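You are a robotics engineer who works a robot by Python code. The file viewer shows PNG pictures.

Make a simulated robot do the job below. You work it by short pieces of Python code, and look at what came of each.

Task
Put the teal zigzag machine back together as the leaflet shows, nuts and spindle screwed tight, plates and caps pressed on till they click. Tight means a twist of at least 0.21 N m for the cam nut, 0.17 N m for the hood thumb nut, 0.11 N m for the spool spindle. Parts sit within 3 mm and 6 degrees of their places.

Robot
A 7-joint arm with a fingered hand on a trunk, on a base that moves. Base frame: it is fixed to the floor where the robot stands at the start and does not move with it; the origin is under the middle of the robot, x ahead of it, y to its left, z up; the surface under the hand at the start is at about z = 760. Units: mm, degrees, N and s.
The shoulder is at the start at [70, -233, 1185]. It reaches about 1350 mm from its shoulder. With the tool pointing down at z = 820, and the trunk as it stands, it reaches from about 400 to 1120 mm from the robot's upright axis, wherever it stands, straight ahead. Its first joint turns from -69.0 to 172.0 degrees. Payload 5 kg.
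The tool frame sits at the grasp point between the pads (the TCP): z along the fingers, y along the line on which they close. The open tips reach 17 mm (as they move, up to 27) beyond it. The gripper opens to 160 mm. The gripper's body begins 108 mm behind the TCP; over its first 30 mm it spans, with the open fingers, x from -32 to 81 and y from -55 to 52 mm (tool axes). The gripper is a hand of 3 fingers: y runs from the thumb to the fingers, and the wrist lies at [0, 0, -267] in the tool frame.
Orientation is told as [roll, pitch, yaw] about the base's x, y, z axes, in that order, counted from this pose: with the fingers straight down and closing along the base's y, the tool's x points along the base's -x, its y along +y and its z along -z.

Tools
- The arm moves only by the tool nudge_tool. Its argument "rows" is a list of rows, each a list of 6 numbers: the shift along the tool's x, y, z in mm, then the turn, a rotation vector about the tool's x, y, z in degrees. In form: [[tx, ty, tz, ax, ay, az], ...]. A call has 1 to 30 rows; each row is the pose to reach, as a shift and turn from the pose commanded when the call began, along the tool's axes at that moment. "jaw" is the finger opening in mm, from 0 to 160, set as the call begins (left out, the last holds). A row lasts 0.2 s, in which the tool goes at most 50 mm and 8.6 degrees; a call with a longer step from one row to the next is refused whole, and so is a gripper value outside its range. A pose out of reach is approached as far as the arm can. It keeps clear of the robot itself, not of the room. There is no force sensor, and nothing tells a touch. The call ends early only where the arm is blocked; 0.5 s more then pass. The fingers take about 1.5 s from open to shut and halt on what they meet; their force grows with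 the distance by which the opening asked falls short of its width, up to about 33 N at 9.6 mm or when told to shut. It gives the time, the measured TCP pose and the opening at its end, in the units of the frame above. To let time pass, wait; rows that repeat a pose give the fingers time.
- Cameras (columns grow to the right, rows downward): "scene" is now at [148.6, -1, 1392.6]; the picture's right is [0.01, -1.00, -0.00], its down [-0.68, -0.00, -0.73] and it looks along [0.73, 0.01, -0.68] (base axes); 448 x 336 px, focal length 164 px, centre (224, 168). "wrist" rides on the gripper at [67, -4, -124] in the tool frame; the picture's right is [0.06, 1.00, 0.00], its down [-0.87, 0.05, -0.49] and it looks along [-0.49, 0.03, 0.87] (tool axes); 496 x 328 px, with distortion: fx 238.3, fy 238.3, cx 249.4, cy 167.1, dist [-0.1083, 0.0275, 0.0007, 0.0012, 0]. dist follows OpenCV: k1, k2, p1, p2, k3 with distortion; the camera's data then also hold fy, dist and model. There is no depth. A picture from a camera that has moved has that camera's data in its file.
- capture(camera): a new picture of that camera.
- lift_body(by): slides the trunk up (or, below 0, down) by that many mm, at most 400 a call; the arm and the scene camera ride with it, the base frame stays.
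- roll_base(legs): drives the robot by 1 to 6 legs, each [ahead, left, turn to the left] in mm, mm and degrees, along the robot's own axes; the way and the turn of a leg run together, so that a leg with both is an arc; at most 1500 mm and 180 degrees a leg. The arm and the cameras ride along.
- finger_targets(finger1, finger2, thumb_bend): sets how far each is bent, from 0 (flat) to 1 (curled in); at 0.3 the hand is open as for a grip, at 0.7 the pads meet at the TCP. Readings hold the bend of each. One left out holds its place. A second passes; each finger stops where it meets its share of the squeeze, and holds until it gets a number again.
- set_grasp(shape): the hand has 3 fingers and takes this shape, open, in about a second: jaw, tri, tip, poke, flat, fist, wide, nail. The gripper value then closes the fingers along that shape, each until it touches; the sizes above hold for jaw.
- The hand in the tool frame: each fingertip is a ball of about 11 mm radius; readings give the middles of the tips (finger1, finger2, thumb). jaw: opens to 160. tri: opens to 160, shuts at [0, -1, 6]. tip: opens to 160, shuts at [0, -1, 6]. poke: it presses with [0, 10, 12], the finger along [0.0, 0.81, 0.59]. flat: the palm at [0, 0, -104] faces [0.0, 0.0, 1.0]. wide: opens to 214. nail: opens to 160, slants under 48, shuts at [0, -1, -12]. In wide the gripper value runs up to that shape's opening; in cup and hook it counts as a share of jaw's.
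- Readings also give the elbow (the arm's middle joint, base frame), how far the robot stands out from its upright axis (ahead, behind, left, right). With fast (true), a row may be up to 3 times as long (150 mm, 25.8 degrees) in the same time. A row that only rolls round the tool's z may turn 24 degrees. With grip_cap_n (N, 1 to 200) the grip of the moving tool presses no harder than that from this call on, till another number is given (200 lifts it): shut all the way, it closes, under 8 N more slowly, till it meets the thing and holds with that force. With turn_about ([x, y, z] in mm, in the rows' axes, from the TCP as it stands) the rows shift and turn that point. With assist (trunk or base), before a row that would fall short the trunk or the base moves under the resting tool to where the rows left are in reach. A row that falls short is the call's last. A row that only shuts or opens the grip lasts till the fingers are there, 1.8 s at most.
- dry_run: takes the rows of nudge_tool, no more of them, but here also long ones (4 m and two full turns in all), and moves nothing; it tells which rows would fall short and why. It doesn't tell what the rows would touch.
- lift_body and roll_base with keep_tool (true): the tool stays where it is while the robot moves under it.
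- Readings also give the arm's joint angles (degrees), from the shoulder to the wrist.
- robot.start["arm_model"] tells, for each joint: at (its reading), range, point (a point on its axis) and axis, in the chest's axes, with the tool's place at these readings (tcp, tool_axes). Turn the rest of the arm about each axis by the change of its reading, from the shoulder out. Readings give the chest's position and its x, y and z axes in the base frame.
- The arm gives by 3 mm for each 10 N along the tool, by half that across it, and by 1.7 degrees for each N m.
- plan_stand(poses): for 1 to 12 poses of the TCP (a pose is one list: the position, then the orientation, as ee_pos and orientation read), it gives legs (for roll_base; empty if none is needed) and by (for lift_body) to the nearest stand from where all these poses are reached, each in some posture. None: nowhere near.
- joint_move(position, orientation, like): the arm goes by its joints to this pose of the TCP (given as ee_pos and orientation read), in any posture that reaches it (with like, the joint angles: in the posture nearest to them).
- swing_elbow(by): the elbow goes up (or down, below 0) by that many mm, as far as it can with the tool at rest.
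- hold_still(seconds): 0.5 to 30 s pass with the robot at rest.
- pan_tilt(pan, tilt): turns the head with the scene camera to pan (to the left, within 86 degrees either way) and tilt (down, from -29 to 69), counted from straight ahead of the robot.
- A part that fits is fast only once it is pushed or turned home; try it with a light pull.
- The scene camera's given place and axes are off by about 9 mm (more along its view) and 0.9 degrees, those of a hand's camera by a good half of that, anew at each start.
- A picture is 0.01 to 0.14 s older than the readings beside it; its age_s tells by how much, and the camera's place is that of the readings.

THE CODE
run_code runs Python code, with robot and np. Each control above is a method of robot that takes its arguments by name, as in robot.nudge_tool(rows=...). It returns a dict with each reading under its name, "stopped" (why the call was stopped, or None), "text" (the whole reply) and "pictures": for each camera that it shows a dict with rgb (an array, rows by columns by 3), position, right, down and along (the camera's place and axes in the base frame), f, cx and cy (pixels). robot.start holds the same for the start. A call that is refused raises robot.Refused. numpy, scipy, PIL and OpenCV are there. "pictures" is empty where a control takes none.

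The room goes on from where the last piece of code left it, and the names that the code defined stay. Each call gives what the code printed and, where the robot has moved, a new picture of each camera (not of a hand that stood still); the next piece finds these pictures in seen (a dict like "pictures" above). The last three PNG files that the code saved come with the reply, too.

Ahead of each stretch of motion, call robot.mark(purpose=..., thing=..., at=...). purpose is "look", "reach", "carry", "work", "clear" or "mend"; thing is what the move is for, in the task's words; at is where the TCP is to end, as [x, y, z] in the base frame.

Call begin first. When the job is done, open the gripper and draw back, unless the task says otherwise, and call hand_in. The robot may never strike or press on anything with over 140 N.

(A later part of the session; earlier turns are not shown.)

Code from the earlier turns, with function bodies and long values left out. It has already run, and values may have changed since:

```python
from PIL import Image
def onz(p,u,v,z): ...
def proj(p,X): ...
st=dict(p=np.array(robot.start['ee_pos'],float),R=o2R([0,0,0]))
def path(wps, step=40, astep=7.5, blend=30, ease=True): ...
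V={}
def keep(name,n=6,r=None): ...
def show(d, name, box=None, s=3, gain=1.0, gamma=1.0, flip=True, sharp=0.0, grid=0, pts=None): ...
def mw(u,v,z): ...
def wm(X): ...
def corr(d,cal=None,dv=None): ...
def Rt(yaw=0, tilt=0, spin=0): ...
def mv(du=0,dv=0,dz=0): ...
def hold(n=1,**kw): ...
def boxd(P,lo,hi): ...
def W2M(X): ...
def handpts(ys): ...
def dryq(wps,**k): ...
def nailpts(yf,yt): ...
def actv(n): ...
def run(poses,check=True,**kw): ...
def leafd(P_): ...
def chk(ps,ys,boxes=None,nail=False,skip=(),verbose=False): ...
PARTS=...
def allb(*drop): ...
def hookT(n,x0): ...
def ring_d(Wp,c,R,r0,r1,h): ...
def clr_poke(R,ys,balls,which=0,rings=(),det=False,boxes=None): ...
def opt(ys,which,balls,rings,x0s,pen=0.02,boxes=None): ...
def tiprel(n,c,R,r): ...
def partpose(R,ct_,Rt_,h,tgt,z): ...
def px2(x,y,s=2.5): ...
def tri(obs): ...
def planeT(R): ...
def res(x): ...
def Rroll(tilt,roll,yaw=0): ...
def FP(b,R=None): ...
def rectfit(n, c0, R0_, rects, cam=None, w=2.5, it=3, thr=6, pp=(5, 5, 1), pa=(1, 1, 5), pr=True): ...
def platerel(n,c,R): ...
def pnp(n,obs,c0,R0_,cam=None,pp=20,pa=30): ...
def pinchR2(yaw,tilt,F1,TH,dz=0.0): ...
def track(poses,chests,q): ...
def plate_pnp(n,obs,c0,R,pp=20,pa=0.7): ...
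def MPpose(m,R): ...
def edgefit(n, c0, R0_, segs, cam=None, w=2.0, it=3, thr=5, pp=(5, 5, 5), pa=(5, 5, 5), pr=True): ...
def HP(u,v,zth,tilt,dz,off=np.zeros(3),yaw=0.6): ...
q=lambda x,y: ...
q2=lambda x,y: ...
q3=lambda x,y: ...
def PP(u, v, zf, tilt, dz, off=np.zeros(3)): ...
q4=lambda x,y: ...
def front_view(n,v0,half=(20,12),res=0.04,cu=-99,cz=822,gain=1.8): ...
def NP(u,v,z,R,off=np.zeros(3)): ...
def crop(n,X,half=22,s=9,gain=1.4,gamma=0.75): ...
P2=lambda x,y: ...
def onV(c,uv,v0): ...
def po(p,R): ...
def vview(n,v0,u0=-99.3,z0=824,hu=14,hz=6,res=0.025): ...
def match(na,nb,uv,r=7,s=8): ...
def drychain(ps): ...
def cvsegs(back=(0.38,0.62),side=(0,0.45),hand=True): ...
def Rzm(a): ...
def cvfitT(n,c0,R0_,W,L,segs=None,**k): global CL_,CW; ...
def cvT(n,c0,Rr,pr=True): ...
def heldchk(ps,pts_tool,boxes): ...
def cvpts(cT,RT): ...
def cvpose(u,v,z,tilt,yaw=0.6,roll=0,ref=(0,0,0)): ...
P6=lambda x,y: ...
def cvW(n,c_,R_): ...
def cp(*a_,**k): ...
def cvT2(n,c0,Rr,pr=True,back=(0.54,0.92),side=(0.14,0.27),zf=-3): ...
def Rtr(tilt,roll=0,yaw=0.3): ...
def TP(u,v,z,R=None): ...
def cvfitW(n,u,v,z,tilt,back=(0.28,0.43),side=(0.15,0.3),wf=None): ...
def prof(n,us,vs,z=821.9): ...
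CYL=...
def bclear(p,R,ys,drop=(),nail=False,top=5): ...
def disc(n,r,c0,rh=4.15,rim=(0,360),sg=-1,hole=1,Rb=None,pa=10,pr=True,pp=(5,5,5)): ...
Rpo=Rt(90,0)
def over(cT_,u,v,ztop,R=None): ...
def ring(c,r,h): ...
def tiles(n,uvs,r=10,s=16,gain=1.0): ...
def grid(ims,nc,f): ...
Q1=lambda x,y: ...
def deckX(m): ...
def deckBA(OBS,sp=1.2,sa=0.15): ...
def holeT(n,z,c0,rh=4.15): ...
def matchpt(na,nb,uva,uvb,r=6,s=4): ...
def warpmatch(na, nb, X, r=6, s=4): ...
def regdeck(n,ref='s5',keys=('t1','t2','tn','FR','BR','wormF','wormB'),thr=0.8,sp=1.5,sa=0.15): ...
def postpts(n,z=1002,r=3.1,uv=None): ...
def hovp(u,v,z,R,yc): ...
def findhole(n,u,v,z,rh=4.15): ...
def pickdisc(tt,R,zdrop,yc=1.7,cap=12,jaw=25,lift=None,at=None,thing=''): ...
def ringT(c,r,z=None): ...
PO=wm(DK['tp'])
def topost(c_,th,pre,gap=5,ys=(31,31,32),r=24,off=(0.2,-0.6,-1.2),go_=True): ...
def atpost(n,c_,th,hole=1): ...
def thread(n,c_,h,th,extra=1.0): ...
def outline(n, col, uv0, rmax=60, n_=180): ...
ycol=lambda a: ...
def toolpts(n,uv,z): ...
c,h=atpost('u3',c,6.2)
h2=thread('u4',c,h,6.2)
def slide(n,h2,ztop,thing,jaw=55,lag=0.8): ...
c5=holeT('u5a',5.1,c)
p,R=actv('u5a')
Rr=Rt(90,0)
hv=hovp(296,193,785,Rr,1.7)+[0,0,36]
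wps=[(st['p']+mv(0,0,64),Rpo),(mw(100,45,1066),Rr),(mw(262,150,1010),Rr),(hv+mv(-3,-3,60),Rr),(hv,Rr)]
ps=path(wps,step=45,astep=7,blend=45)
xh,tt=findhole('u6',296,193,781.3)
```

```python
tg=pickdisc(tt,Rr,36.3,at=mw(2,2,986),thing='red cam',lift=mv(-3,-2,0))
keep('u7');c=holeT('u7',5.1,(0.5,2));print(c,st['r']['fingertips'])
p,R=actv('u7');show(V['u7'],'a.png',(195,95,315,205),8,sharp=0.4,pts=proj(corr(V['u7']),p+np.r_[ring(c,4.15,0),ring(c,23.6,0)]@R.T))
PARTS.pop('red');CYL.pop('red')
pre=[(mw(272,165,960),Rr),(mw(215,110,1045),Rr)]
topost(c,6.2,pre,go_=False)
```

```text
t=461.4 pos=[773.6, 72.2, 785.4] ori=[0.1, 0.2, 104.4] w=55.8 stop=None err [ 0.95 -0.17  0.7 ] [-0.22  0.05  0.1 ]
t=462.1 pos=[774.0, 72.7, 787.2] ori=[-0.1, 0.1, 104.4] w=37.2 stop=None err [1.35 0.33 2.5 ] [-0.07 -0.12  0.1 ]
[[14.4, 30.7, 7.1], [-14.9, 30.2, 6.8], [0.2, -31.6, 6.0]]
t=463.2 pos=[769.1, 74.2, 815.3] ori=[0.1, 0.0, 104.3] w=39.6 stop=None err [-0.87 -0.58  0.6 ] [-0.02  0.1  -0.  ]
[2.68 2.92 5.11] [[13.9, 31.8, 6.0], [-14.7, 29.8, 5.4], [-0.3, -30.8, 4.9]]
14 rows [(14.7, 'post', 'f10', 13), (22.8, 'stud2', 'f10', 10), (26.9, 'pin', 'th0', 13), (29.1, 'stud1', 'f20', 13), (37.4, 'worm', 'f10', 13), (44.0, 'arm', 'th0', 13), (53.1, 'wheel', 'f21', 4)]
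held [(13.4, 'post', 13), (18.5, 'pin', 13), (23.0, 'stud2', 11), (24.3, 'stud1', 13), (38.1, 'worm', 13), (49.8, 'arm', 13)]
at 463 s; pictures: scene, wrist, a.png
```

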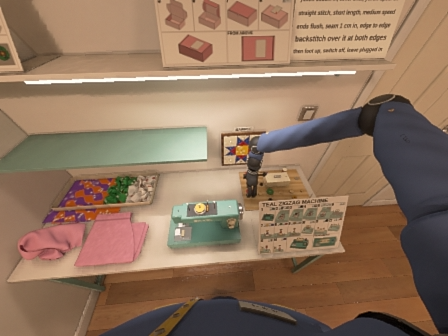

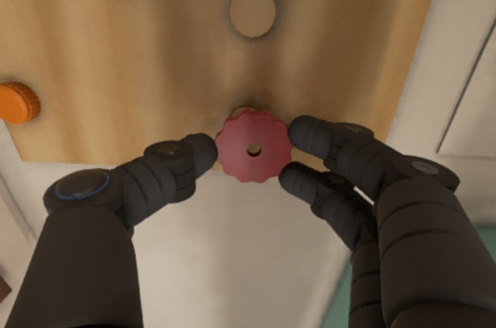

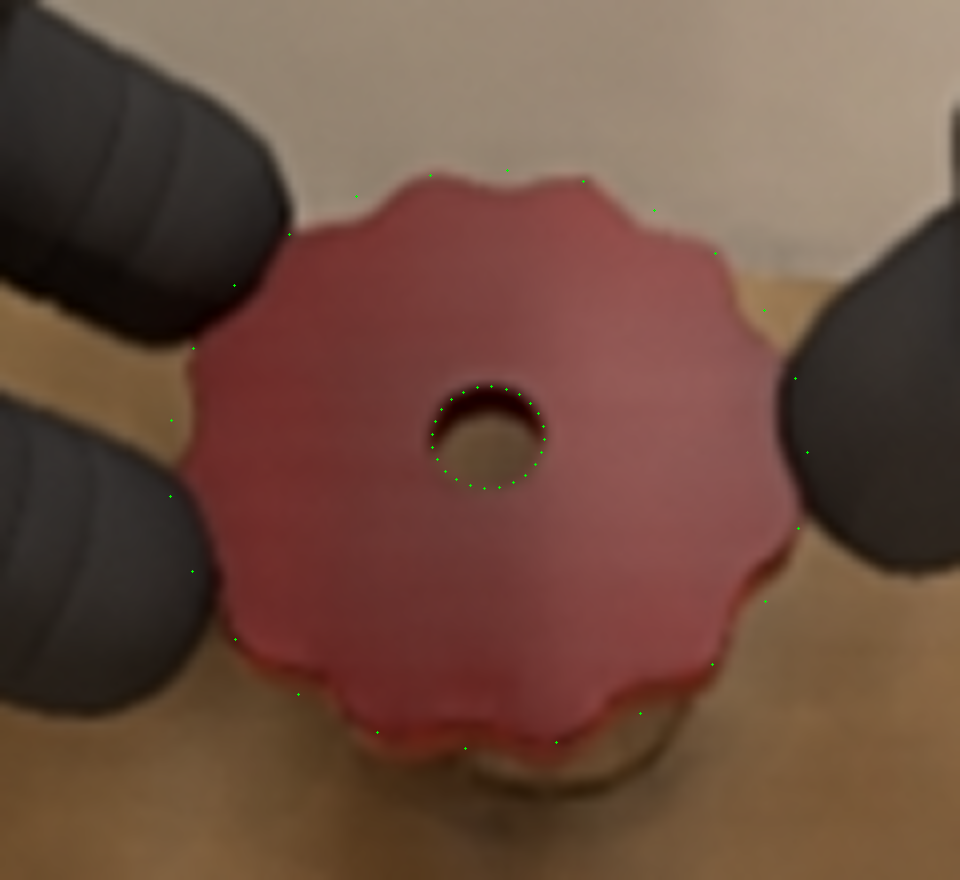

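```python
c=holeT('u7',6.0,c);print(c)
topost(c,6.2,pre)
c,h=atpost('u8',c,6.2)
show(V['u8'],'a.png',(190,95,320,210),8,gain=1.1,sharp=0.5,pts=postpts('u8'))
```

```text
[2.26 2.96 6.  ]
14 rows [(15.1, 'post', 'f10', 13), (23.2, 'stud2', 'f20', 10), (27.1, 'pin', 'th0', 13), (29.4, 'stud1', 'f20', 13), (38.1, 'worm', 'f10', 13), (44.9, 'arm', 'th0', 13), (53.1, 'wheel', 'f21', 4)]
held [(13.4, 'post', 13), (18.5, 'pin', 13), (22.8, 'stud2', 11), (24.3, 'stud1', 13), (38.1, 'worm', 13), (49.8, 'arm', 13)]
t=466.5 pos=[515.7, 308.0, 1017.3] ori=[0.2, 0.1, 103.8] w=39.3 stop=None err [-1.1  -1.36 -0.7 ] [-0.15  0.17 -0.5 ]
u8 dv [-0.01  0.4   1.43 -0.03  0.   -0.  ] {'t1': 0.92, 't2': 0.97, 'tn': 0.99, 'FR': 0.99, 'wormF': 0.95, 'wormB': 0.93} res [-0.2  0.   0.   0.   0.1  0.  -0.  -0.2 -0.2 -0.2  0.2  0.4]
hole [   2.6     0.85 1012.22] post [   2.14    2.12 1002.02] gap 4.0 [2.2  2.77 6.  ] [[14.8, 31.0, 5.5], [-14.5, 29.5, 6.4], [-0.3, -30.8, 4.9]]
at 466 s; pictures: scene, wrist, a.png
```

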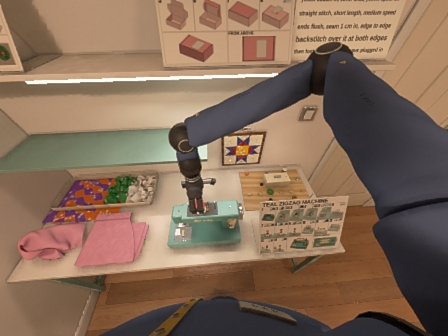

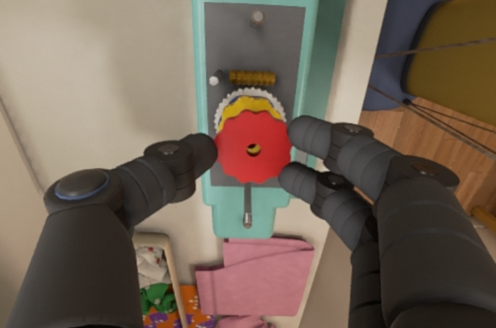

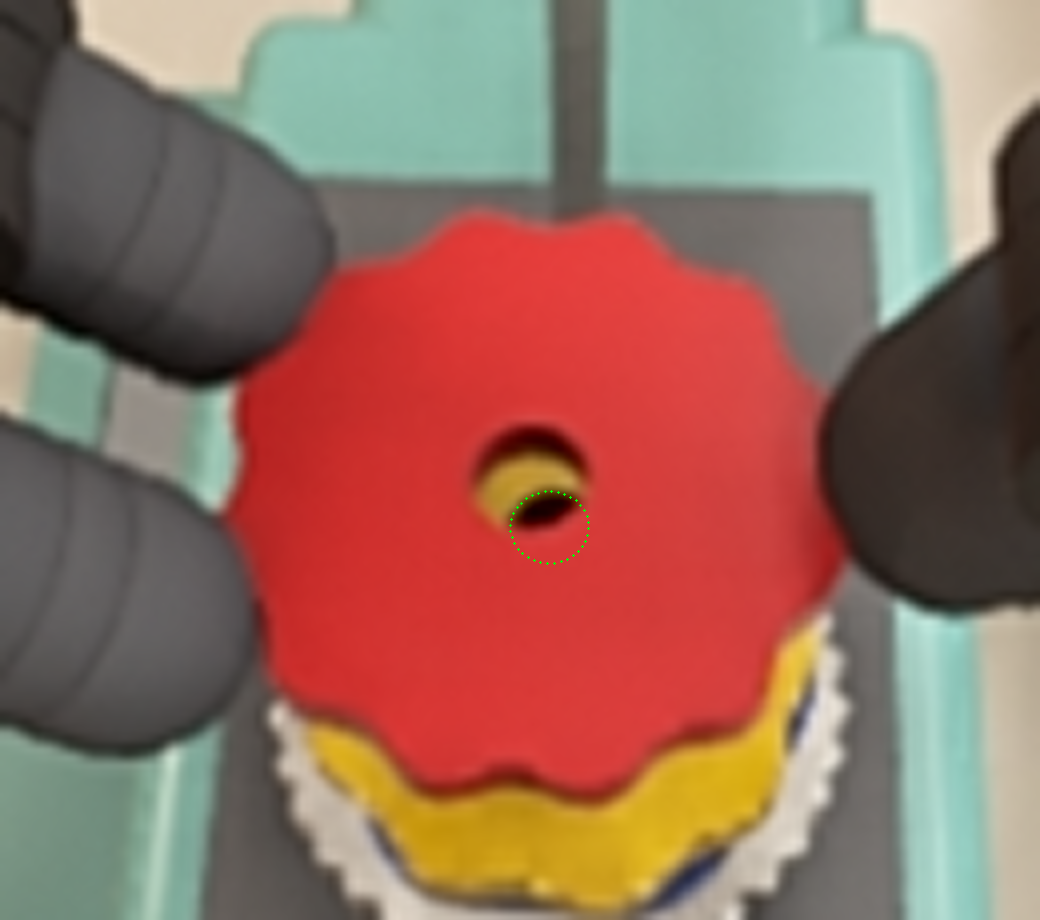

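```python
h2=thread('u9',c,h+np.array([-0.1,0.6,0]),6.2,extra=1.5)
```

```text
t=467.5 pos=[518.4, 310.5, 1008.4] ori=[0.1, 0.1, 103.8] w=39.3 stop=None err [1.04 0.63 0.12] [-0.12  0.07 -0.5 ]
u9 dv [-0.06  0.98  0.24  0.09 -0.01 -0.02] {'t1': 0.87, 't2': 0.96, 'tn': 0.98, 'FR': 0.99, 'wormF': 0.97, 'wormB': 0.93} res [-0.   0.1  0.  -0.   0.   0.  -0.1  0.1 -0.1 -0.3  0.2  0. ]
hole [   1.66    2.52 1003.46] [2.51 2.91 6.  ] [[15.2, 32.4, 5.6], [-14.5, 29.5, 6.4], [-0.3, -30.8, 4.9]]
at 467 s; pictures: scene, wrist, a.png
```

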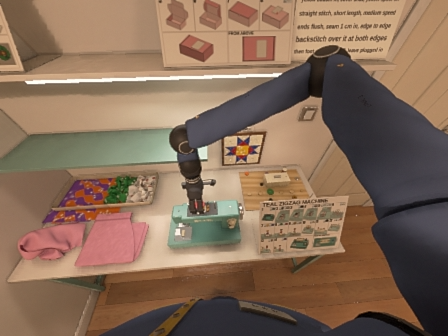

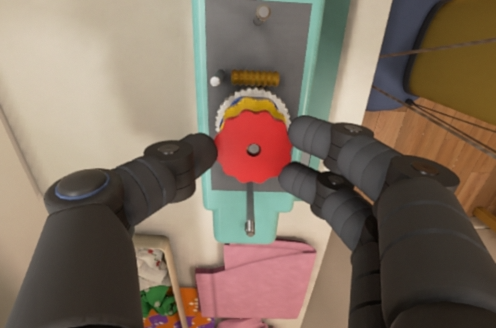

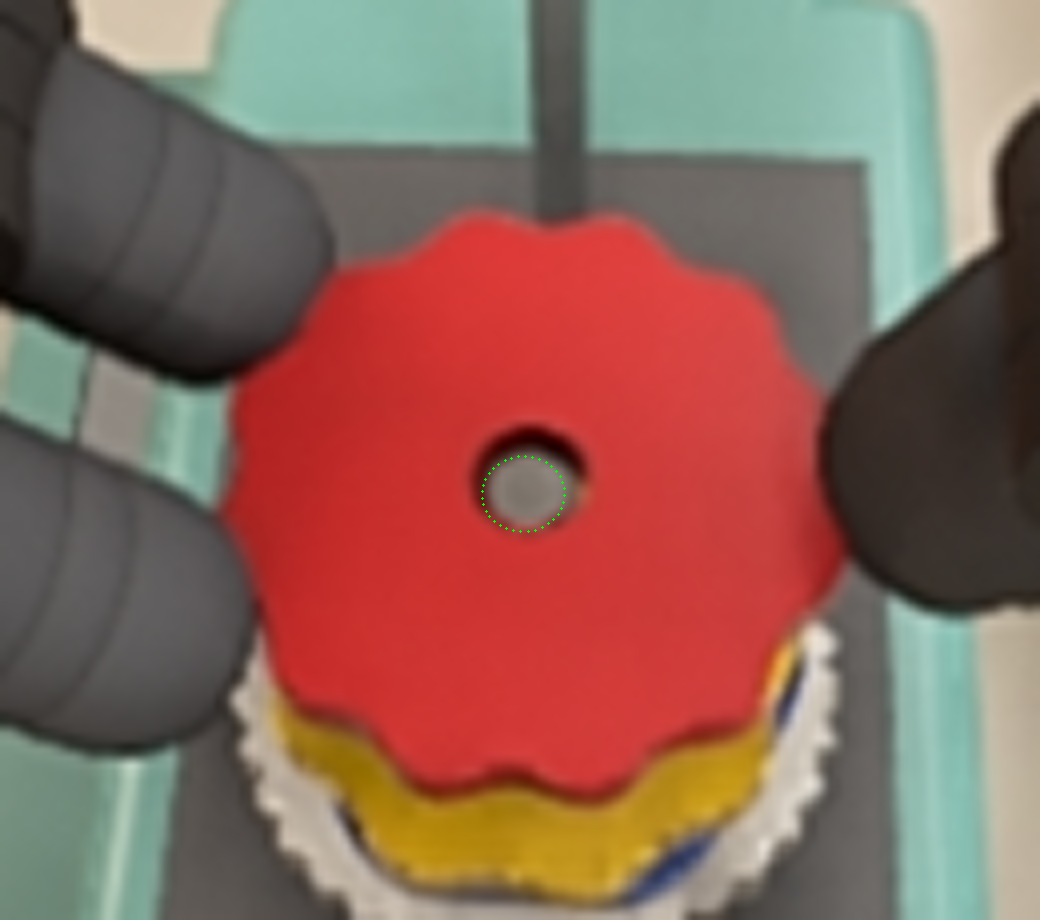

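```python
end=slide('u10',h2,982.3,'red cam',lag=0.3)
regdeck('u10a',thr=0.75);p,R=actv('u10a');print(wm(p+R@c))
show(V['u10a'],'a.png',(170,70,340,220),6,gain=1.0,sharp=0.5)
robot.mark(purpose='clear',thing='red cam',at=list(st['p']+[0,0,60]))
hold(1,jaw=55);keep('u10');show(V['u10'],'b.png',(170,70,340,220),6,gain=1.0,sharp=0.5)
for yaw in (0,10,20,30,40):
    R=Rt(yaw,0);p=hovp(435,196.1,784,R,1.7)
    print(yaw,bclear(p,R,(38,38,40),drop=('green',)))
```

```text
t=468.5 pos=[516.3, 310.2, 987.7] ori=[0.2, 0.1, 103.8] w=39.3 stop=None err [-0.81  0.64  0.89] [-0.15  0.17 -0.5 ]
[[15.0, 30.9, 6.4], [-14.5, 29.5, 6.4], [-0.3, -30.8, 4.9]]
u10a dv [ 0.41  0.13  0.81  0.08 -0.   -0.01] {'t1': 0.45, 't2': 0.96, 'tn': 0.96, 'wormF': 0.88, 'wormB': 0.94} res [ 0.  -0.  -0.  -0.1  0.  -0.  -0.   0.5]
[  1.9    2.92 981.81]
t=469.7 pos=[516.4, 310.3, 988.2] ori=[0.1, 0.1, 103.8] w=54.0 stop=None err [-0.71  0.74  1.39] [-0.12  0.07 -0.5 ]
0 [(23.0, 'hood', 'f20'), (26.4, 'nut1', 'f10'), (28.3, 'nut2', 'f20'), (57.0, 'handle', 'th2'), (59.9, 'ped', 'th0')]
10 [(19.6, 'nut1', 'f10'), (21.2, 'hood', 'th1'), (34.8, 'nut2', 'f20'), (45.8, 'handle', 'th2'), (66.7, 'ped', 'th0')]
20 [(11.8, 'hood', 'th1'), (12.9, 'nut1', 'f10'), (35.0, 'handle', 'th2'), (41.5, 'nut2', 'f20'), (73.8, 'ped', 'th0')]
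30 [(3.0, 'hood', 'th1'), (6.5, 'nut1', 'f10'), (24.8, 'handle', 'th2'), (48.4, 'nut2', 'f20'), (81.0, 'ped', 'th0')]
40 [(-4.8, 'hood', 'th1'), (0.7, 'nut1', 'f10'), (15.7, 'handle', 'th2'), (55.2, 'nut2', 'f20'), (86.7, 'ped', 'f10')]
at 470 s; pictures: scene, wrist, a.png, b.png
```

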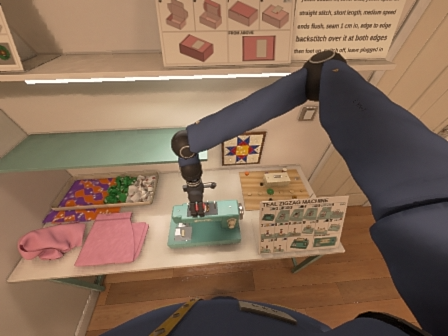

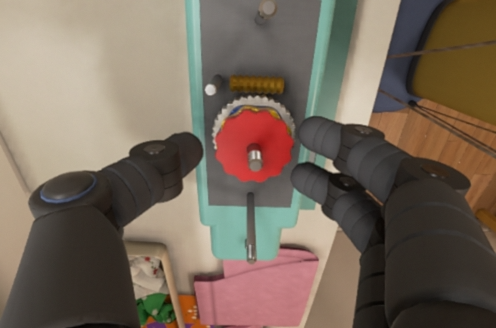

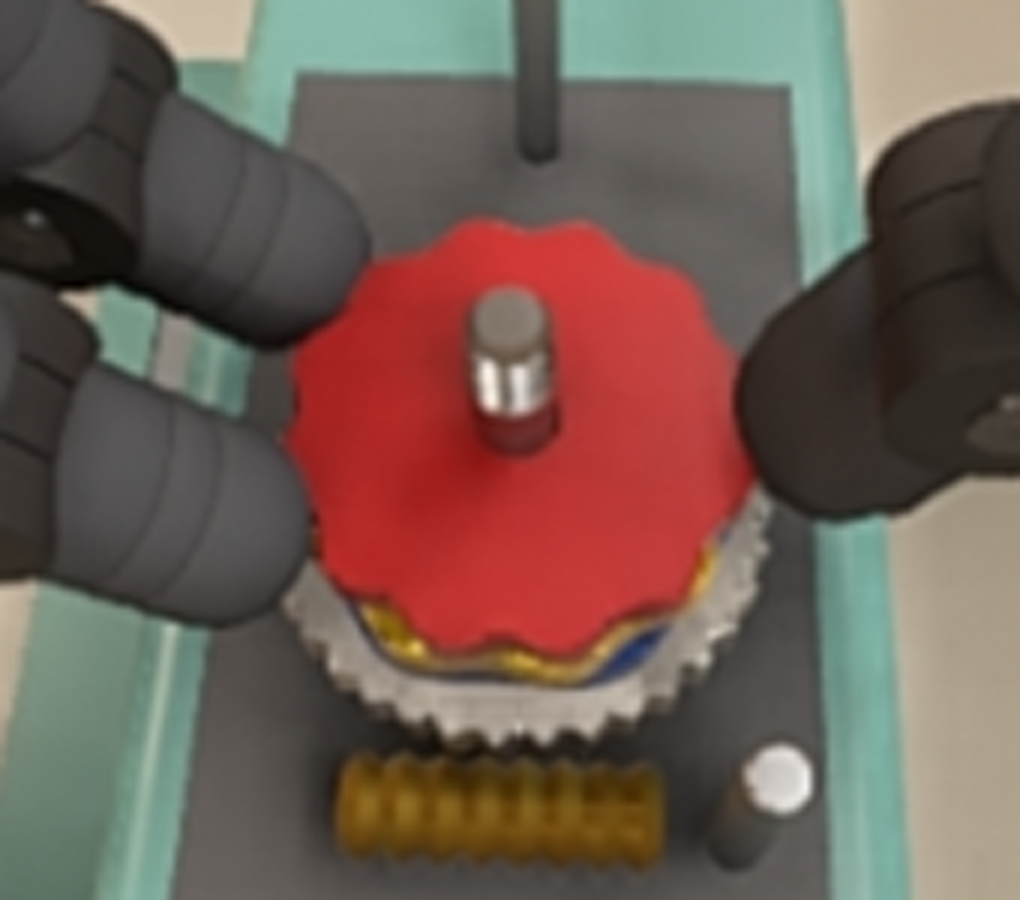

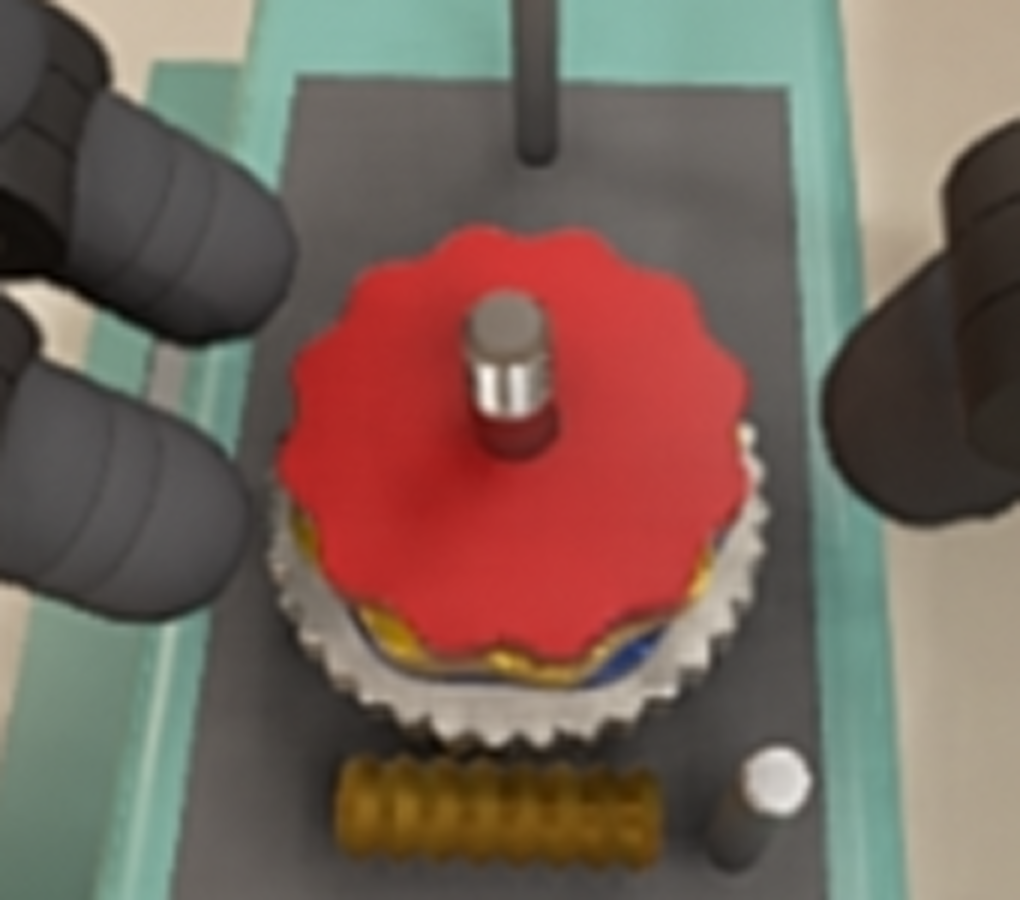

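```python
def minclear(ps,ys,boxes,nail=False):
    w=1e9
    for p,R in ps:
        P_,r_,nm=nailpts(ys[0],ys[2]) if nail else handpts(ys);Wp=p+P_@R.T;m=W2M(Wp)
        for k,(lo,hi) in boxes.items(): w=min(w,(boxd(m,lo,hi)-r_).min())
        w=min(w,(leafd(Wp)-r_).min())
    return w
Rg=Rt(8,0);hv=hovp(435,196.1,785,Rg,1.7)+[0,0,36]
wps=[(st['p']+mv(0,0,58),Rpo),(mw(100,45,1066),Rt(85,0)),(mw(290,130,1030),Rt(48,0)),(hv+mv(-12,-8,64),Rt(12,0)),(hv,Rg)]
ps=path(wps,step=45,astep=7.5,blend=45);chk(ps,(38,38,40),allb());print(dryq(wps))
assert minclear(ps,(38,38,40),allb())>14
robot.mark(purpose='reach',thing='green cam',at=list(hv-[0,0,37]))
run(ps)
keep('u11');xh,tt=findhole('u11',435,196.1,781.3);print(xh)
show(V['u11'],'a.png',None,2.5)
```

```text
16 rows [(19.6, 'stud2', 'f10', 2), (19.7, 'post', 'f10', 0), (24.4, 'green', 'f10', 15), (25.9, 'hood', 'th0', 15), (26.7, 'pin', 'th0', 0), (33.7, 'stud1', 'f20', 0), (34.4, 'worm', 'f10', 0)]
ok
t=473.4 pos=[809.3, -66.3, 822.9] ori=[0.2, 0.3, 22.0] w=54.3 stop=None err [-1.25  0.03  1.9 ] [ 0.07  0.35 -0.3 ]
circle [433.64 197.77 781.3    4.06] D=8.1 n [72] rms px 0.37
in tool [-2.54  2.89 40.97]
[433.64 197.77 781.3    4.06]
at 473 s; pictures: scene, wrist, a.png
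```

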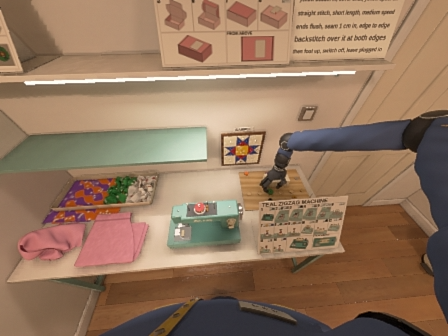

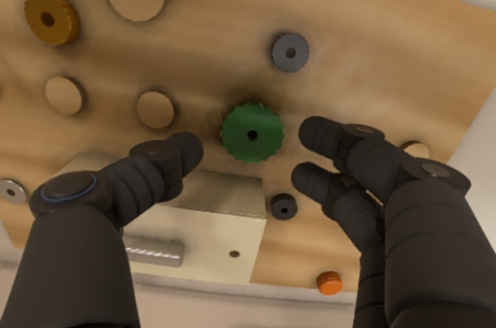

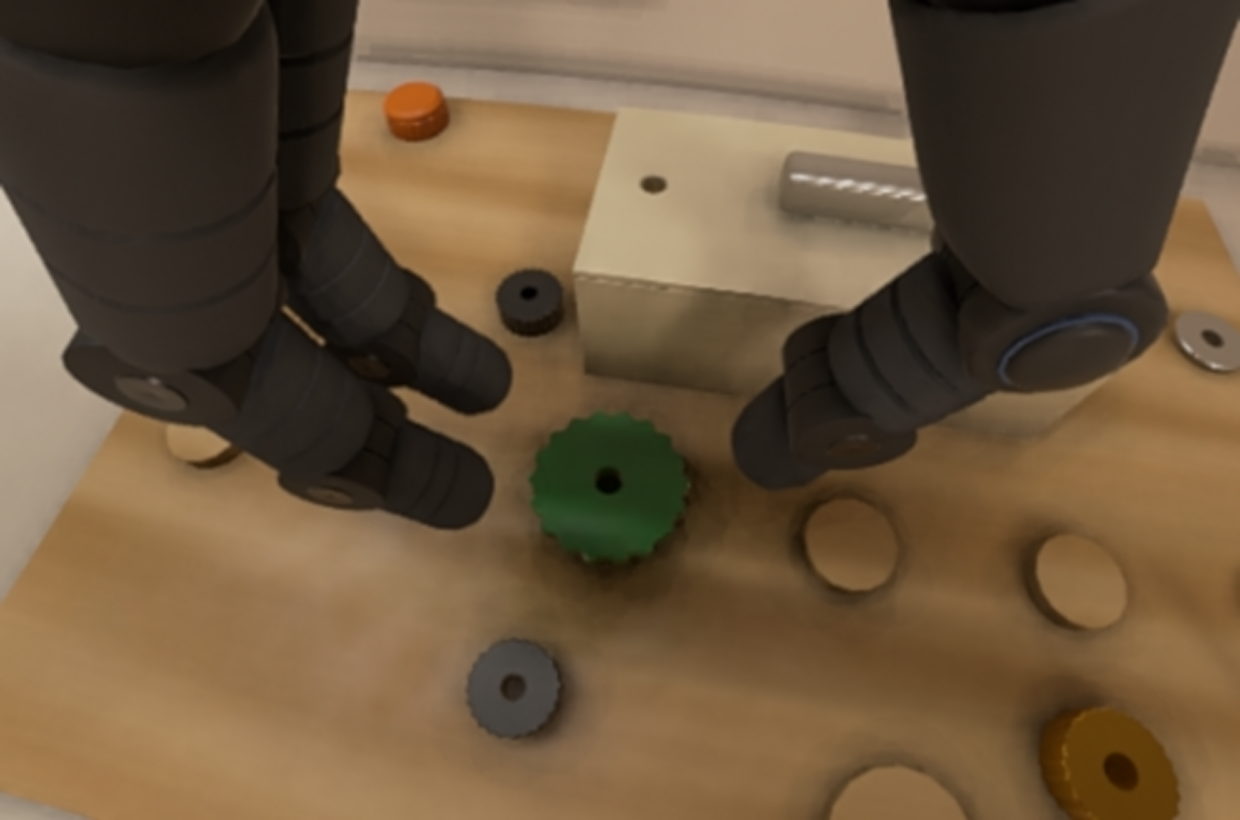

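```python
d=corr(V['u11'])
for nm,(x,y) in (('ped2',(850,543)),('ped3',(1080,580))):
    g=wm(onz(d,*P2(x,y),775.2));print(nm,g);CYL[nm]=(g[0],g[1],14.5,775.2)
tgp=st['p']+Rg@np.array([tt[0],tt[1]-1.7,0])+[0,0,-37]
bc=bclear(tgp,Rg,(38,38,40),drop=('green',));print(bc);assert bc[0][0]>4
tg=pickdisc(tt,Rg,36.8,at=mw(2,2,992),thing='green cam',lift=mv(-3,-3,0))
keep('u12');c=holeT('u12',5.4,(1,2));print(c,st['r']['fingertips'])
p,R=actv('u12');show(V['u12'],'a.png',(195,95,315,205),8,sharp=0.4,gain=1.3,pts=proj(corr(V['u12']),p+np.r_[ring(c,4.15,0),ring(c,23.6,0)]@R.T))
PARTS.pop('green');CYL.pop('green')
pre=[(mw(405,170,905),Rt(18,0)),(mw(262,110,1045),Rt(55,0))]
topost(c,6.2,pre,go_=False)
```

```text
ped2 [506.71 193.55 775.2 ]
ped3 [576.77 193.5  775.2 ]
[(7.5, 'ped2', 'th0'), (20.8, 'hood', 'th1'), (23.8, 'nut1', 'f10'), (31.1, 'nut2', 'f20'), (45.7, 'handle', 'th2')]
t=474.7 pos=[812.9, -65.1, 786.6] ori=[0.2, 0.3, 22.1] w=54.4 stop=None err [ 0.44 -0.84  2.4 ] [ 0.07  0.35 -0.2 ]
t=475.4 pos=[813.3, -64.6, 786.3] ori=[-0.1, 0.2, 22.0] w=37.7 stop=None err [ 0.84 -0.34  2.1 ] [-0.17  0.15 -0.3 ]
[[15.2, 29.9, 6.3], [-15.7, 29.4, 6.2], [0.3, -31.5, 5.0]]
t=476.4 pos=[807.0, -63.2, 815.1] ori=[0.2, 0.1, 22.1] w=39.2 stop=None err [-1.81 -1.11  0.9 ] [ 0.15  0.17 -0.2 ]
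[-0.12  2.57  5.4 ] [[15.2, 29.9, 6.3], [-15.7, 29.4, 6.2], [0.0, -31.6, 5.6]]
17 rows [(15.6, 'post', 'f20', 16), (22.8, 'stud2', 'f20', 13), (24.7, 'pin', 'th0', 16), (31.5, 'stud1', 'f20', 16), (33.2, 'hood', 'th0', 0), (36.9, 'worm', 'f10', 16), (44.1, 'nut1', 'f10', 0)]
held [(13.4, 'post', 16), (18.5, 'pin', 16), (23.4, 'stud2', 14), (24.3, 'stud1', 16), (26.6, 'hood', 0), (38.1, 'worm', 16)]
at 476 s; pictures: scene, wrist, a.png
```

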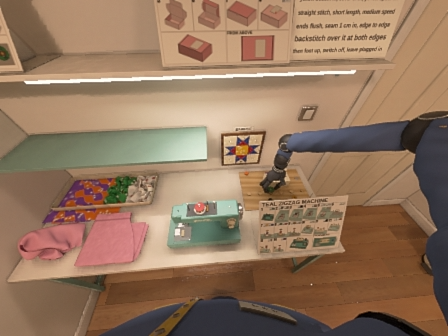

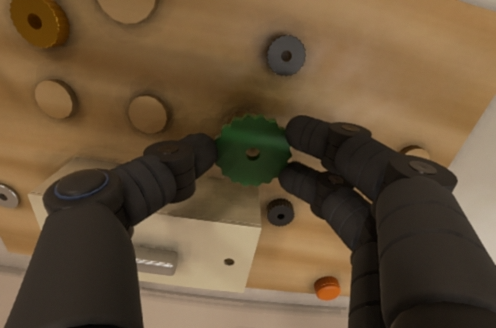

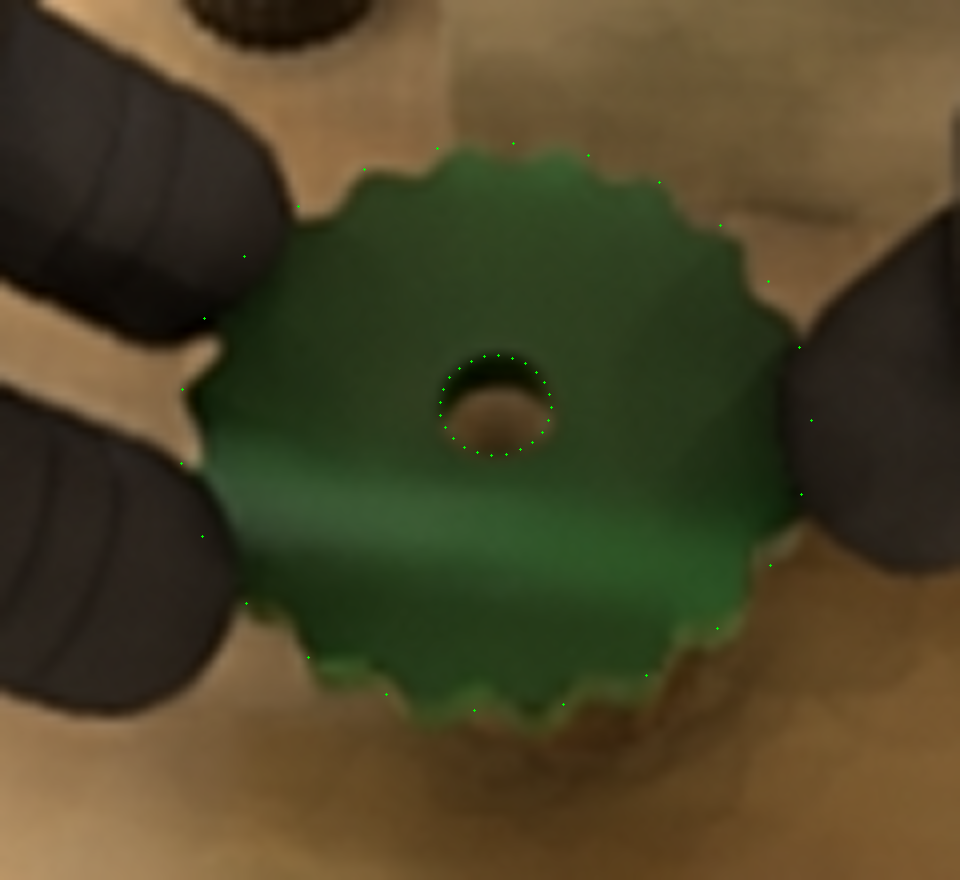

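```python
topost(c,6.2,pre,off=(0.2,-0.3,-0.6))
c,h=atpost('u13',c,6.2)
show(V['u13'],'a.png',(190,95,320,210),8,gain=1.1,sharp=0.5,pts=postpts('u13'))
```

```text
17 rows [(15.6, 'post', 'f20', 16), (23.0, 'stud2', 'f20', 13), (25.1, 'pin', 'th0', 16), (31.3, 'stud1', 'f20', 16), (33.2, 'hood', 'th0', 0), (37.4, 'worm', 'f10', 16), (44.1, 'nut1', 'f10', 0)]
held [(13.8, 'post', 16), (18.8, 'pin', 16), (23.8, 'stud2', 14), (24.3, 'stud1', 16), (26.6, 'hood', 0), (38.7, 'worm', 16)]
t=480.3 pos=[517.1, 307.2, 1019.0] ori=[0.2, -0.3, 104.0] w=39.1 stop=None err [-0.2   0.17  1.  ] [ 0.24  0.27 -0.3 ]
u13 dv [ 0.15  0.83  1.29 -0.01 -0.01  0.12] {'t1': 0.93, 't2': 0.97, 'tn': 0.99, 'FR': 1.0, 'wormF': 0.97, 'wormB': 0.94} res [-0.   0.  -0.  -0.   0.1  0.1  0.  -0.1 -0.1 -0.2  0.   0.2]
hole [   0.85    2.19 1013.38] post [   2.14    2.12 1002.02] gap 5.2 [-0.32  2.46  5.4 ] [[15.2, 29.9, 6.3], [-15.7, 29.4, 6.2], [0.0, -31.6, 5.6]]
at 480 s; pictures: scene, wrist, a.png
```

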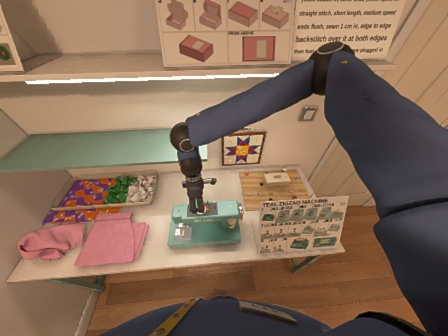

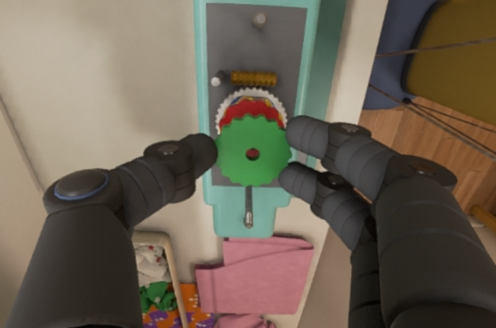

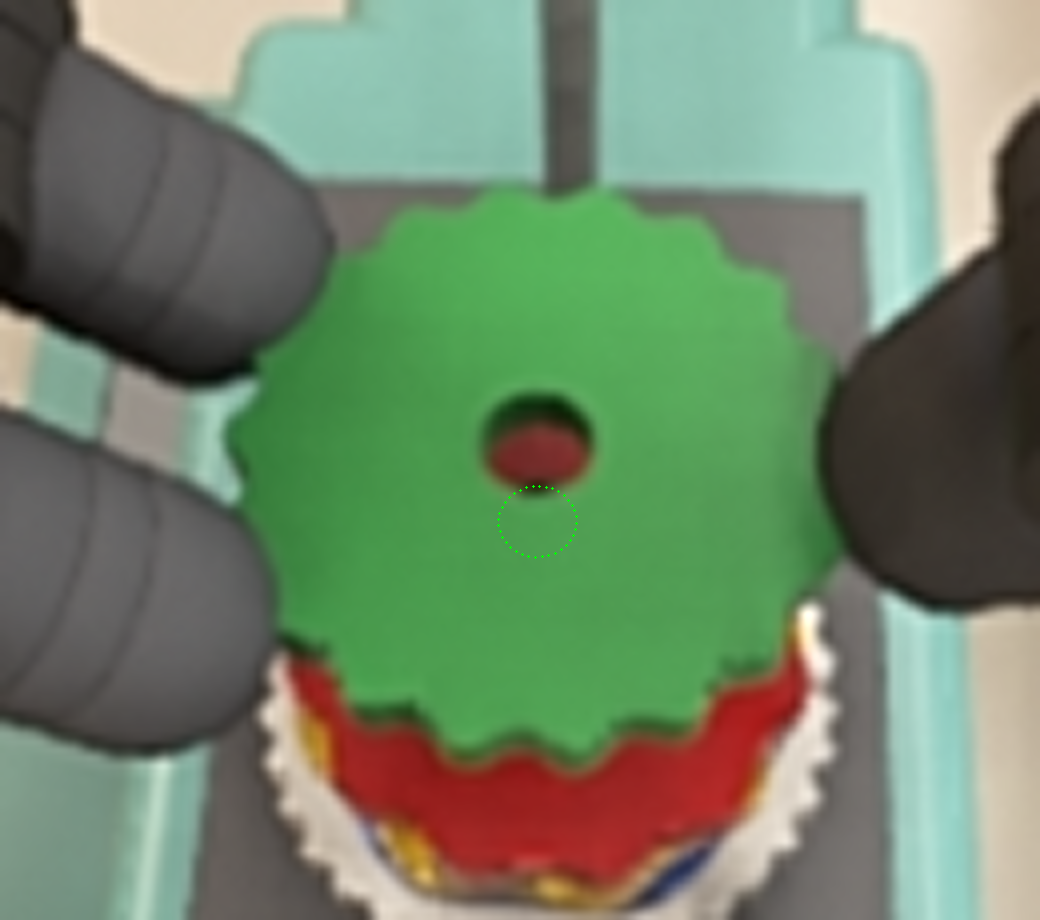

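```python
h2=thread('u14',c,h+np.array([0,0.7,0]),6.2,extra=1.5)
```

```text
t=481.9 pos=[516.1, 305.8, 1007.8] ori=[0.2, 0.0, 104.0] w=39.0 stop=None err [-0.77  0.2   0.68] [-0.05  0.19 -0.3 ]
u14 dv [ 0.77 -0.57  0.93  0.05 -0.04 -0.01] {'t1': 0.8, 't2': 0.98, 'tn': 0.99, 'FR': 0.99, 'BR': 1.0, 'wormF': 0.98, 'wormB': 0.93} res [-0.2  0.   0.1 -0.  -0.  -0.  -0.1 -0.  -0.1  0.1  0.1 -0.1  0.1  0.1]
hole [   2.13    2.08 1002.14] [-0.45  1.81  5.4 ] [[14.9, 28.9, 6.0], [-15.7, 29.4, 6.2], [0.0, -31.6, 5.6]]
at 482 s; pictures: scene, wrist, a.png
```

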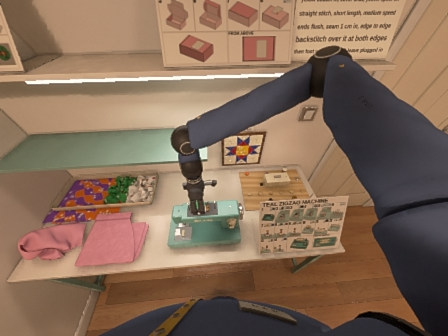

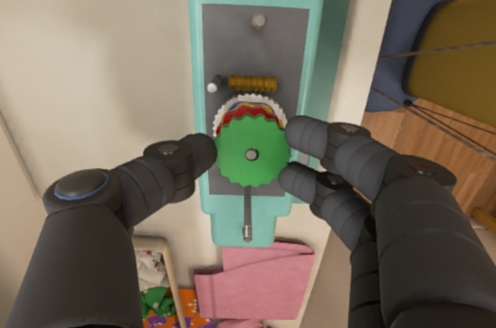

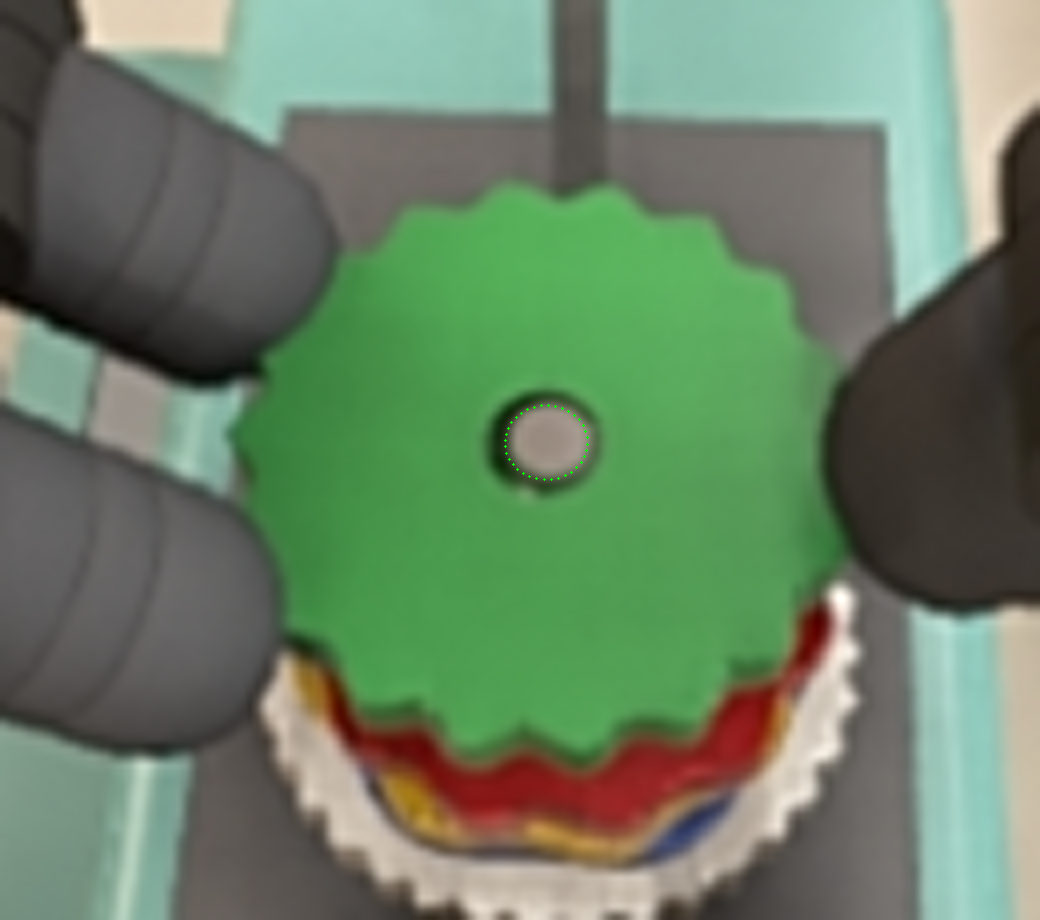

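```python
end=slide('u15',h2,987.8,'green cam',lag=0.3)
regdeck('u15a',thr=0.75);p,R=actv('u15a');print(wm(p+R@c))
show(V['u15a'],'a.png',(170,70,340,220),6,gain=1.0,sharp=0.5)
robot.mark(purpose='clear',thing='green cam',at=list(st['p']+[0,0,55]))
hold(1,jaw=55);keep('u15');show(V['u15'],'b.png',(170,70,340,220),6,gain=1.0,sharp=0.5)
```

```text
t=482.9 pos=[517.1, 306.1, 992.7] ori=[0.2, 0.0, 104.0] w=37.8 stop=None err [0.2  0.5  0.22] [-0.05  0.19 -0.3 ]
[[16.0, 26.9, 5.4], [-15.7, 29.4, 6.2], [0.0, -31.6, 5.6]]
u15a dv [-0.71  0.05  1.06  0.01  0.01  0.03] {'t1': 0.45, 't2': 0.97, 'tn': 0.98, 'FR': 0.99, 'wormF': 0.98, 'wormB': 0.92} res [ 0.   0.  -0.1 -0.1 -0.  -0.   0.1 -0.1  0.   0.3]
[  2.62   1.81 987.97]
t=484.2 pos=[516.5, 306.0, 992.0] ori=[0.2, 0.1, 104.0] w=55.6 stop=None err [-0.4   0.4  -0.48] [-0.15  0.17 -0.3 ]
at 484 s; pictures: scene, wrist, a.png, b.png
```

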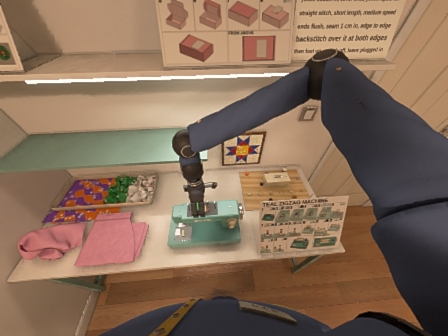

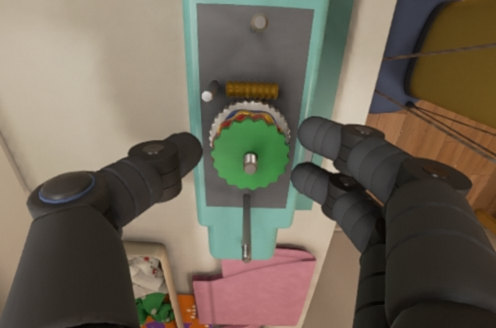

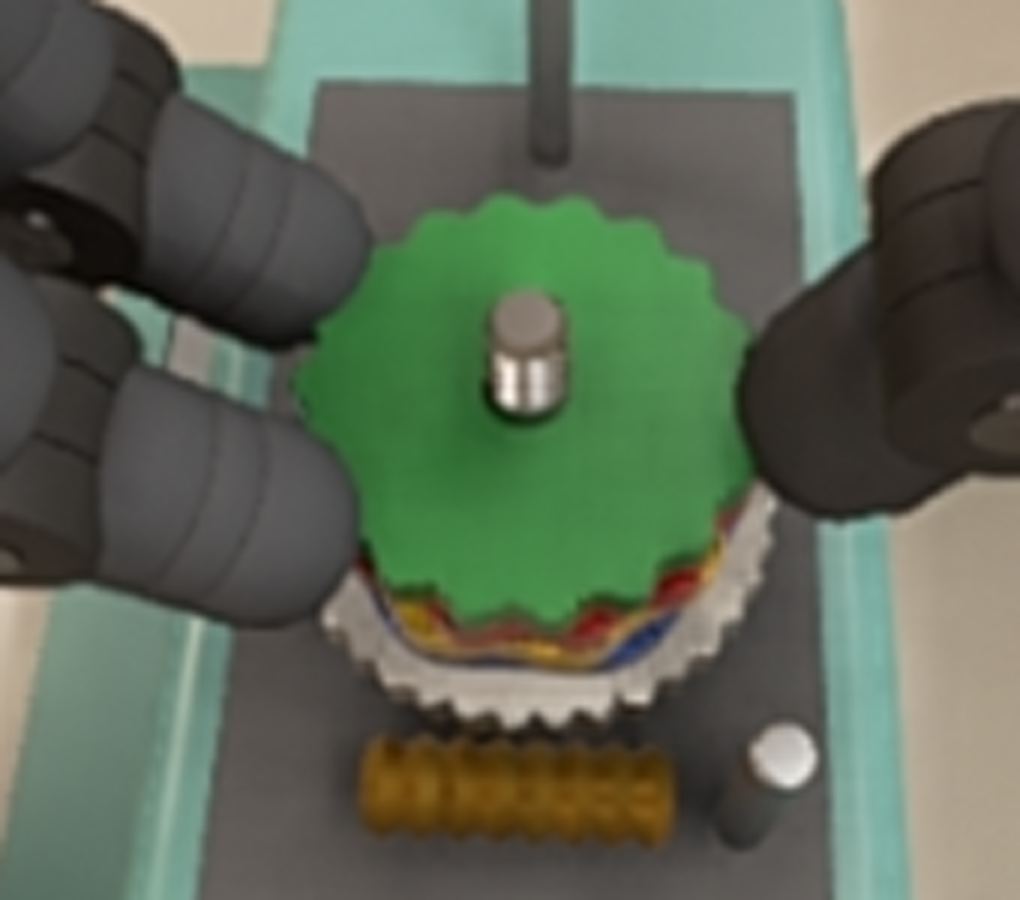

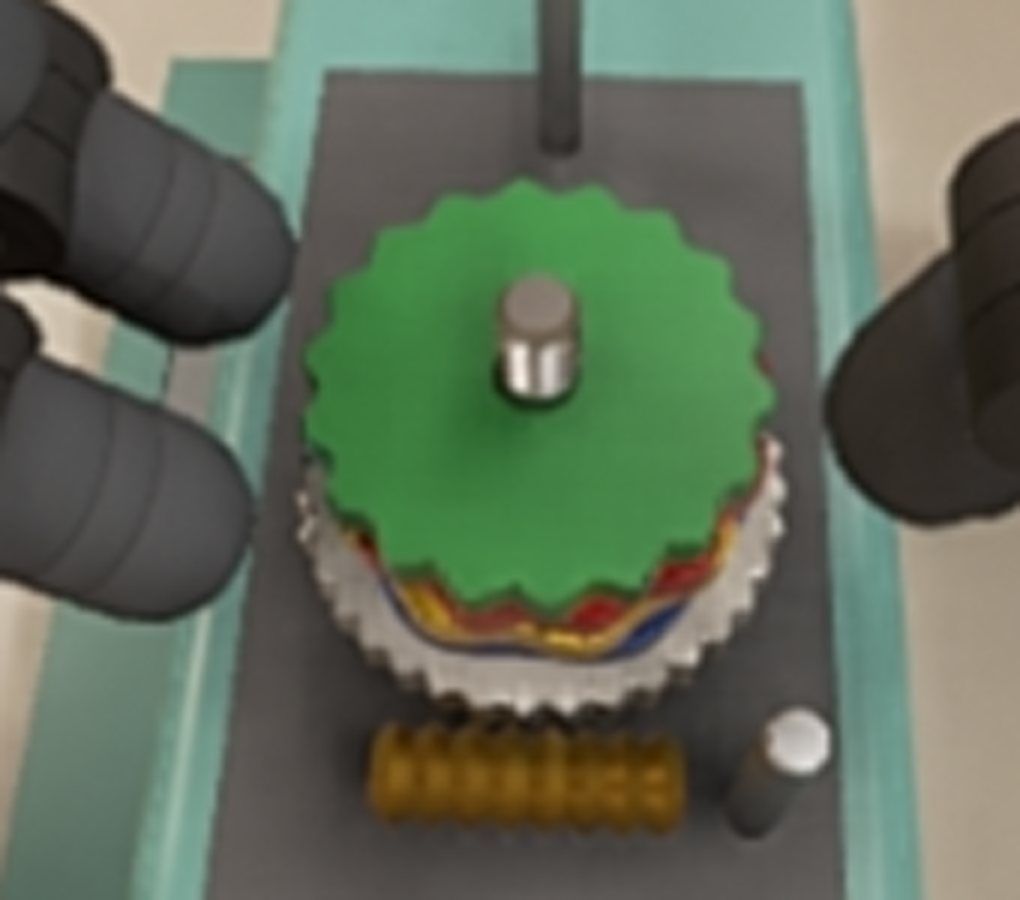

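```python
X=mw(653,301,770);ims=[]
for n,d in V.items():
    try:
        c_=corr(d);uv=proj(c_,X)[0]
        dist=np.linalg.norm(X-c_['position'])
        if 8<uv[0]<488 and 8<uv[1]<320 and dist<420 and (X-c_['position'])@np.array(c_['along'])>50: ims.append((dist,n))
    except Exception as e: pass
ims.sort();print(ims)
L=[crop(n,X,25,gain=1.1,gamma=0.9) for _,n in ims[:12]]
while len(L)%4: L.append(np.zeros_like(L[0]))
Image.fromarray(np.vstack([np.hstack(L[i:i+4]) for i in range(0,len(L),4)])).save('a.png')
```

```text
[(np.float64(243.0620689715963), 'u2'), (np.float64(245.54182784089932), 'u1'), (np.float64(258.1985742830042), 's4'), (np.float64(259.42974180181835), 's2'), (np.float64(277.2301458493953), 'b2'), (np.float64(307.018984486237), 'p5'), (np.float64(307.18518540012764), 'p4'), (np.float64(309.2822570656374), 'p3'), (np.float64(310.8827292432922), 'p6'), (np.float64(312.9144176565282), 'p7'), (np.float64(314.0917218457189), 'p2'), (np.float64(315.97161433338584), 'u11'), (np.float64(329.7551146105297), 'p1'), (np.float64(373.08362393412034), 'p8')]
at 484 s; pictures: a.png
```

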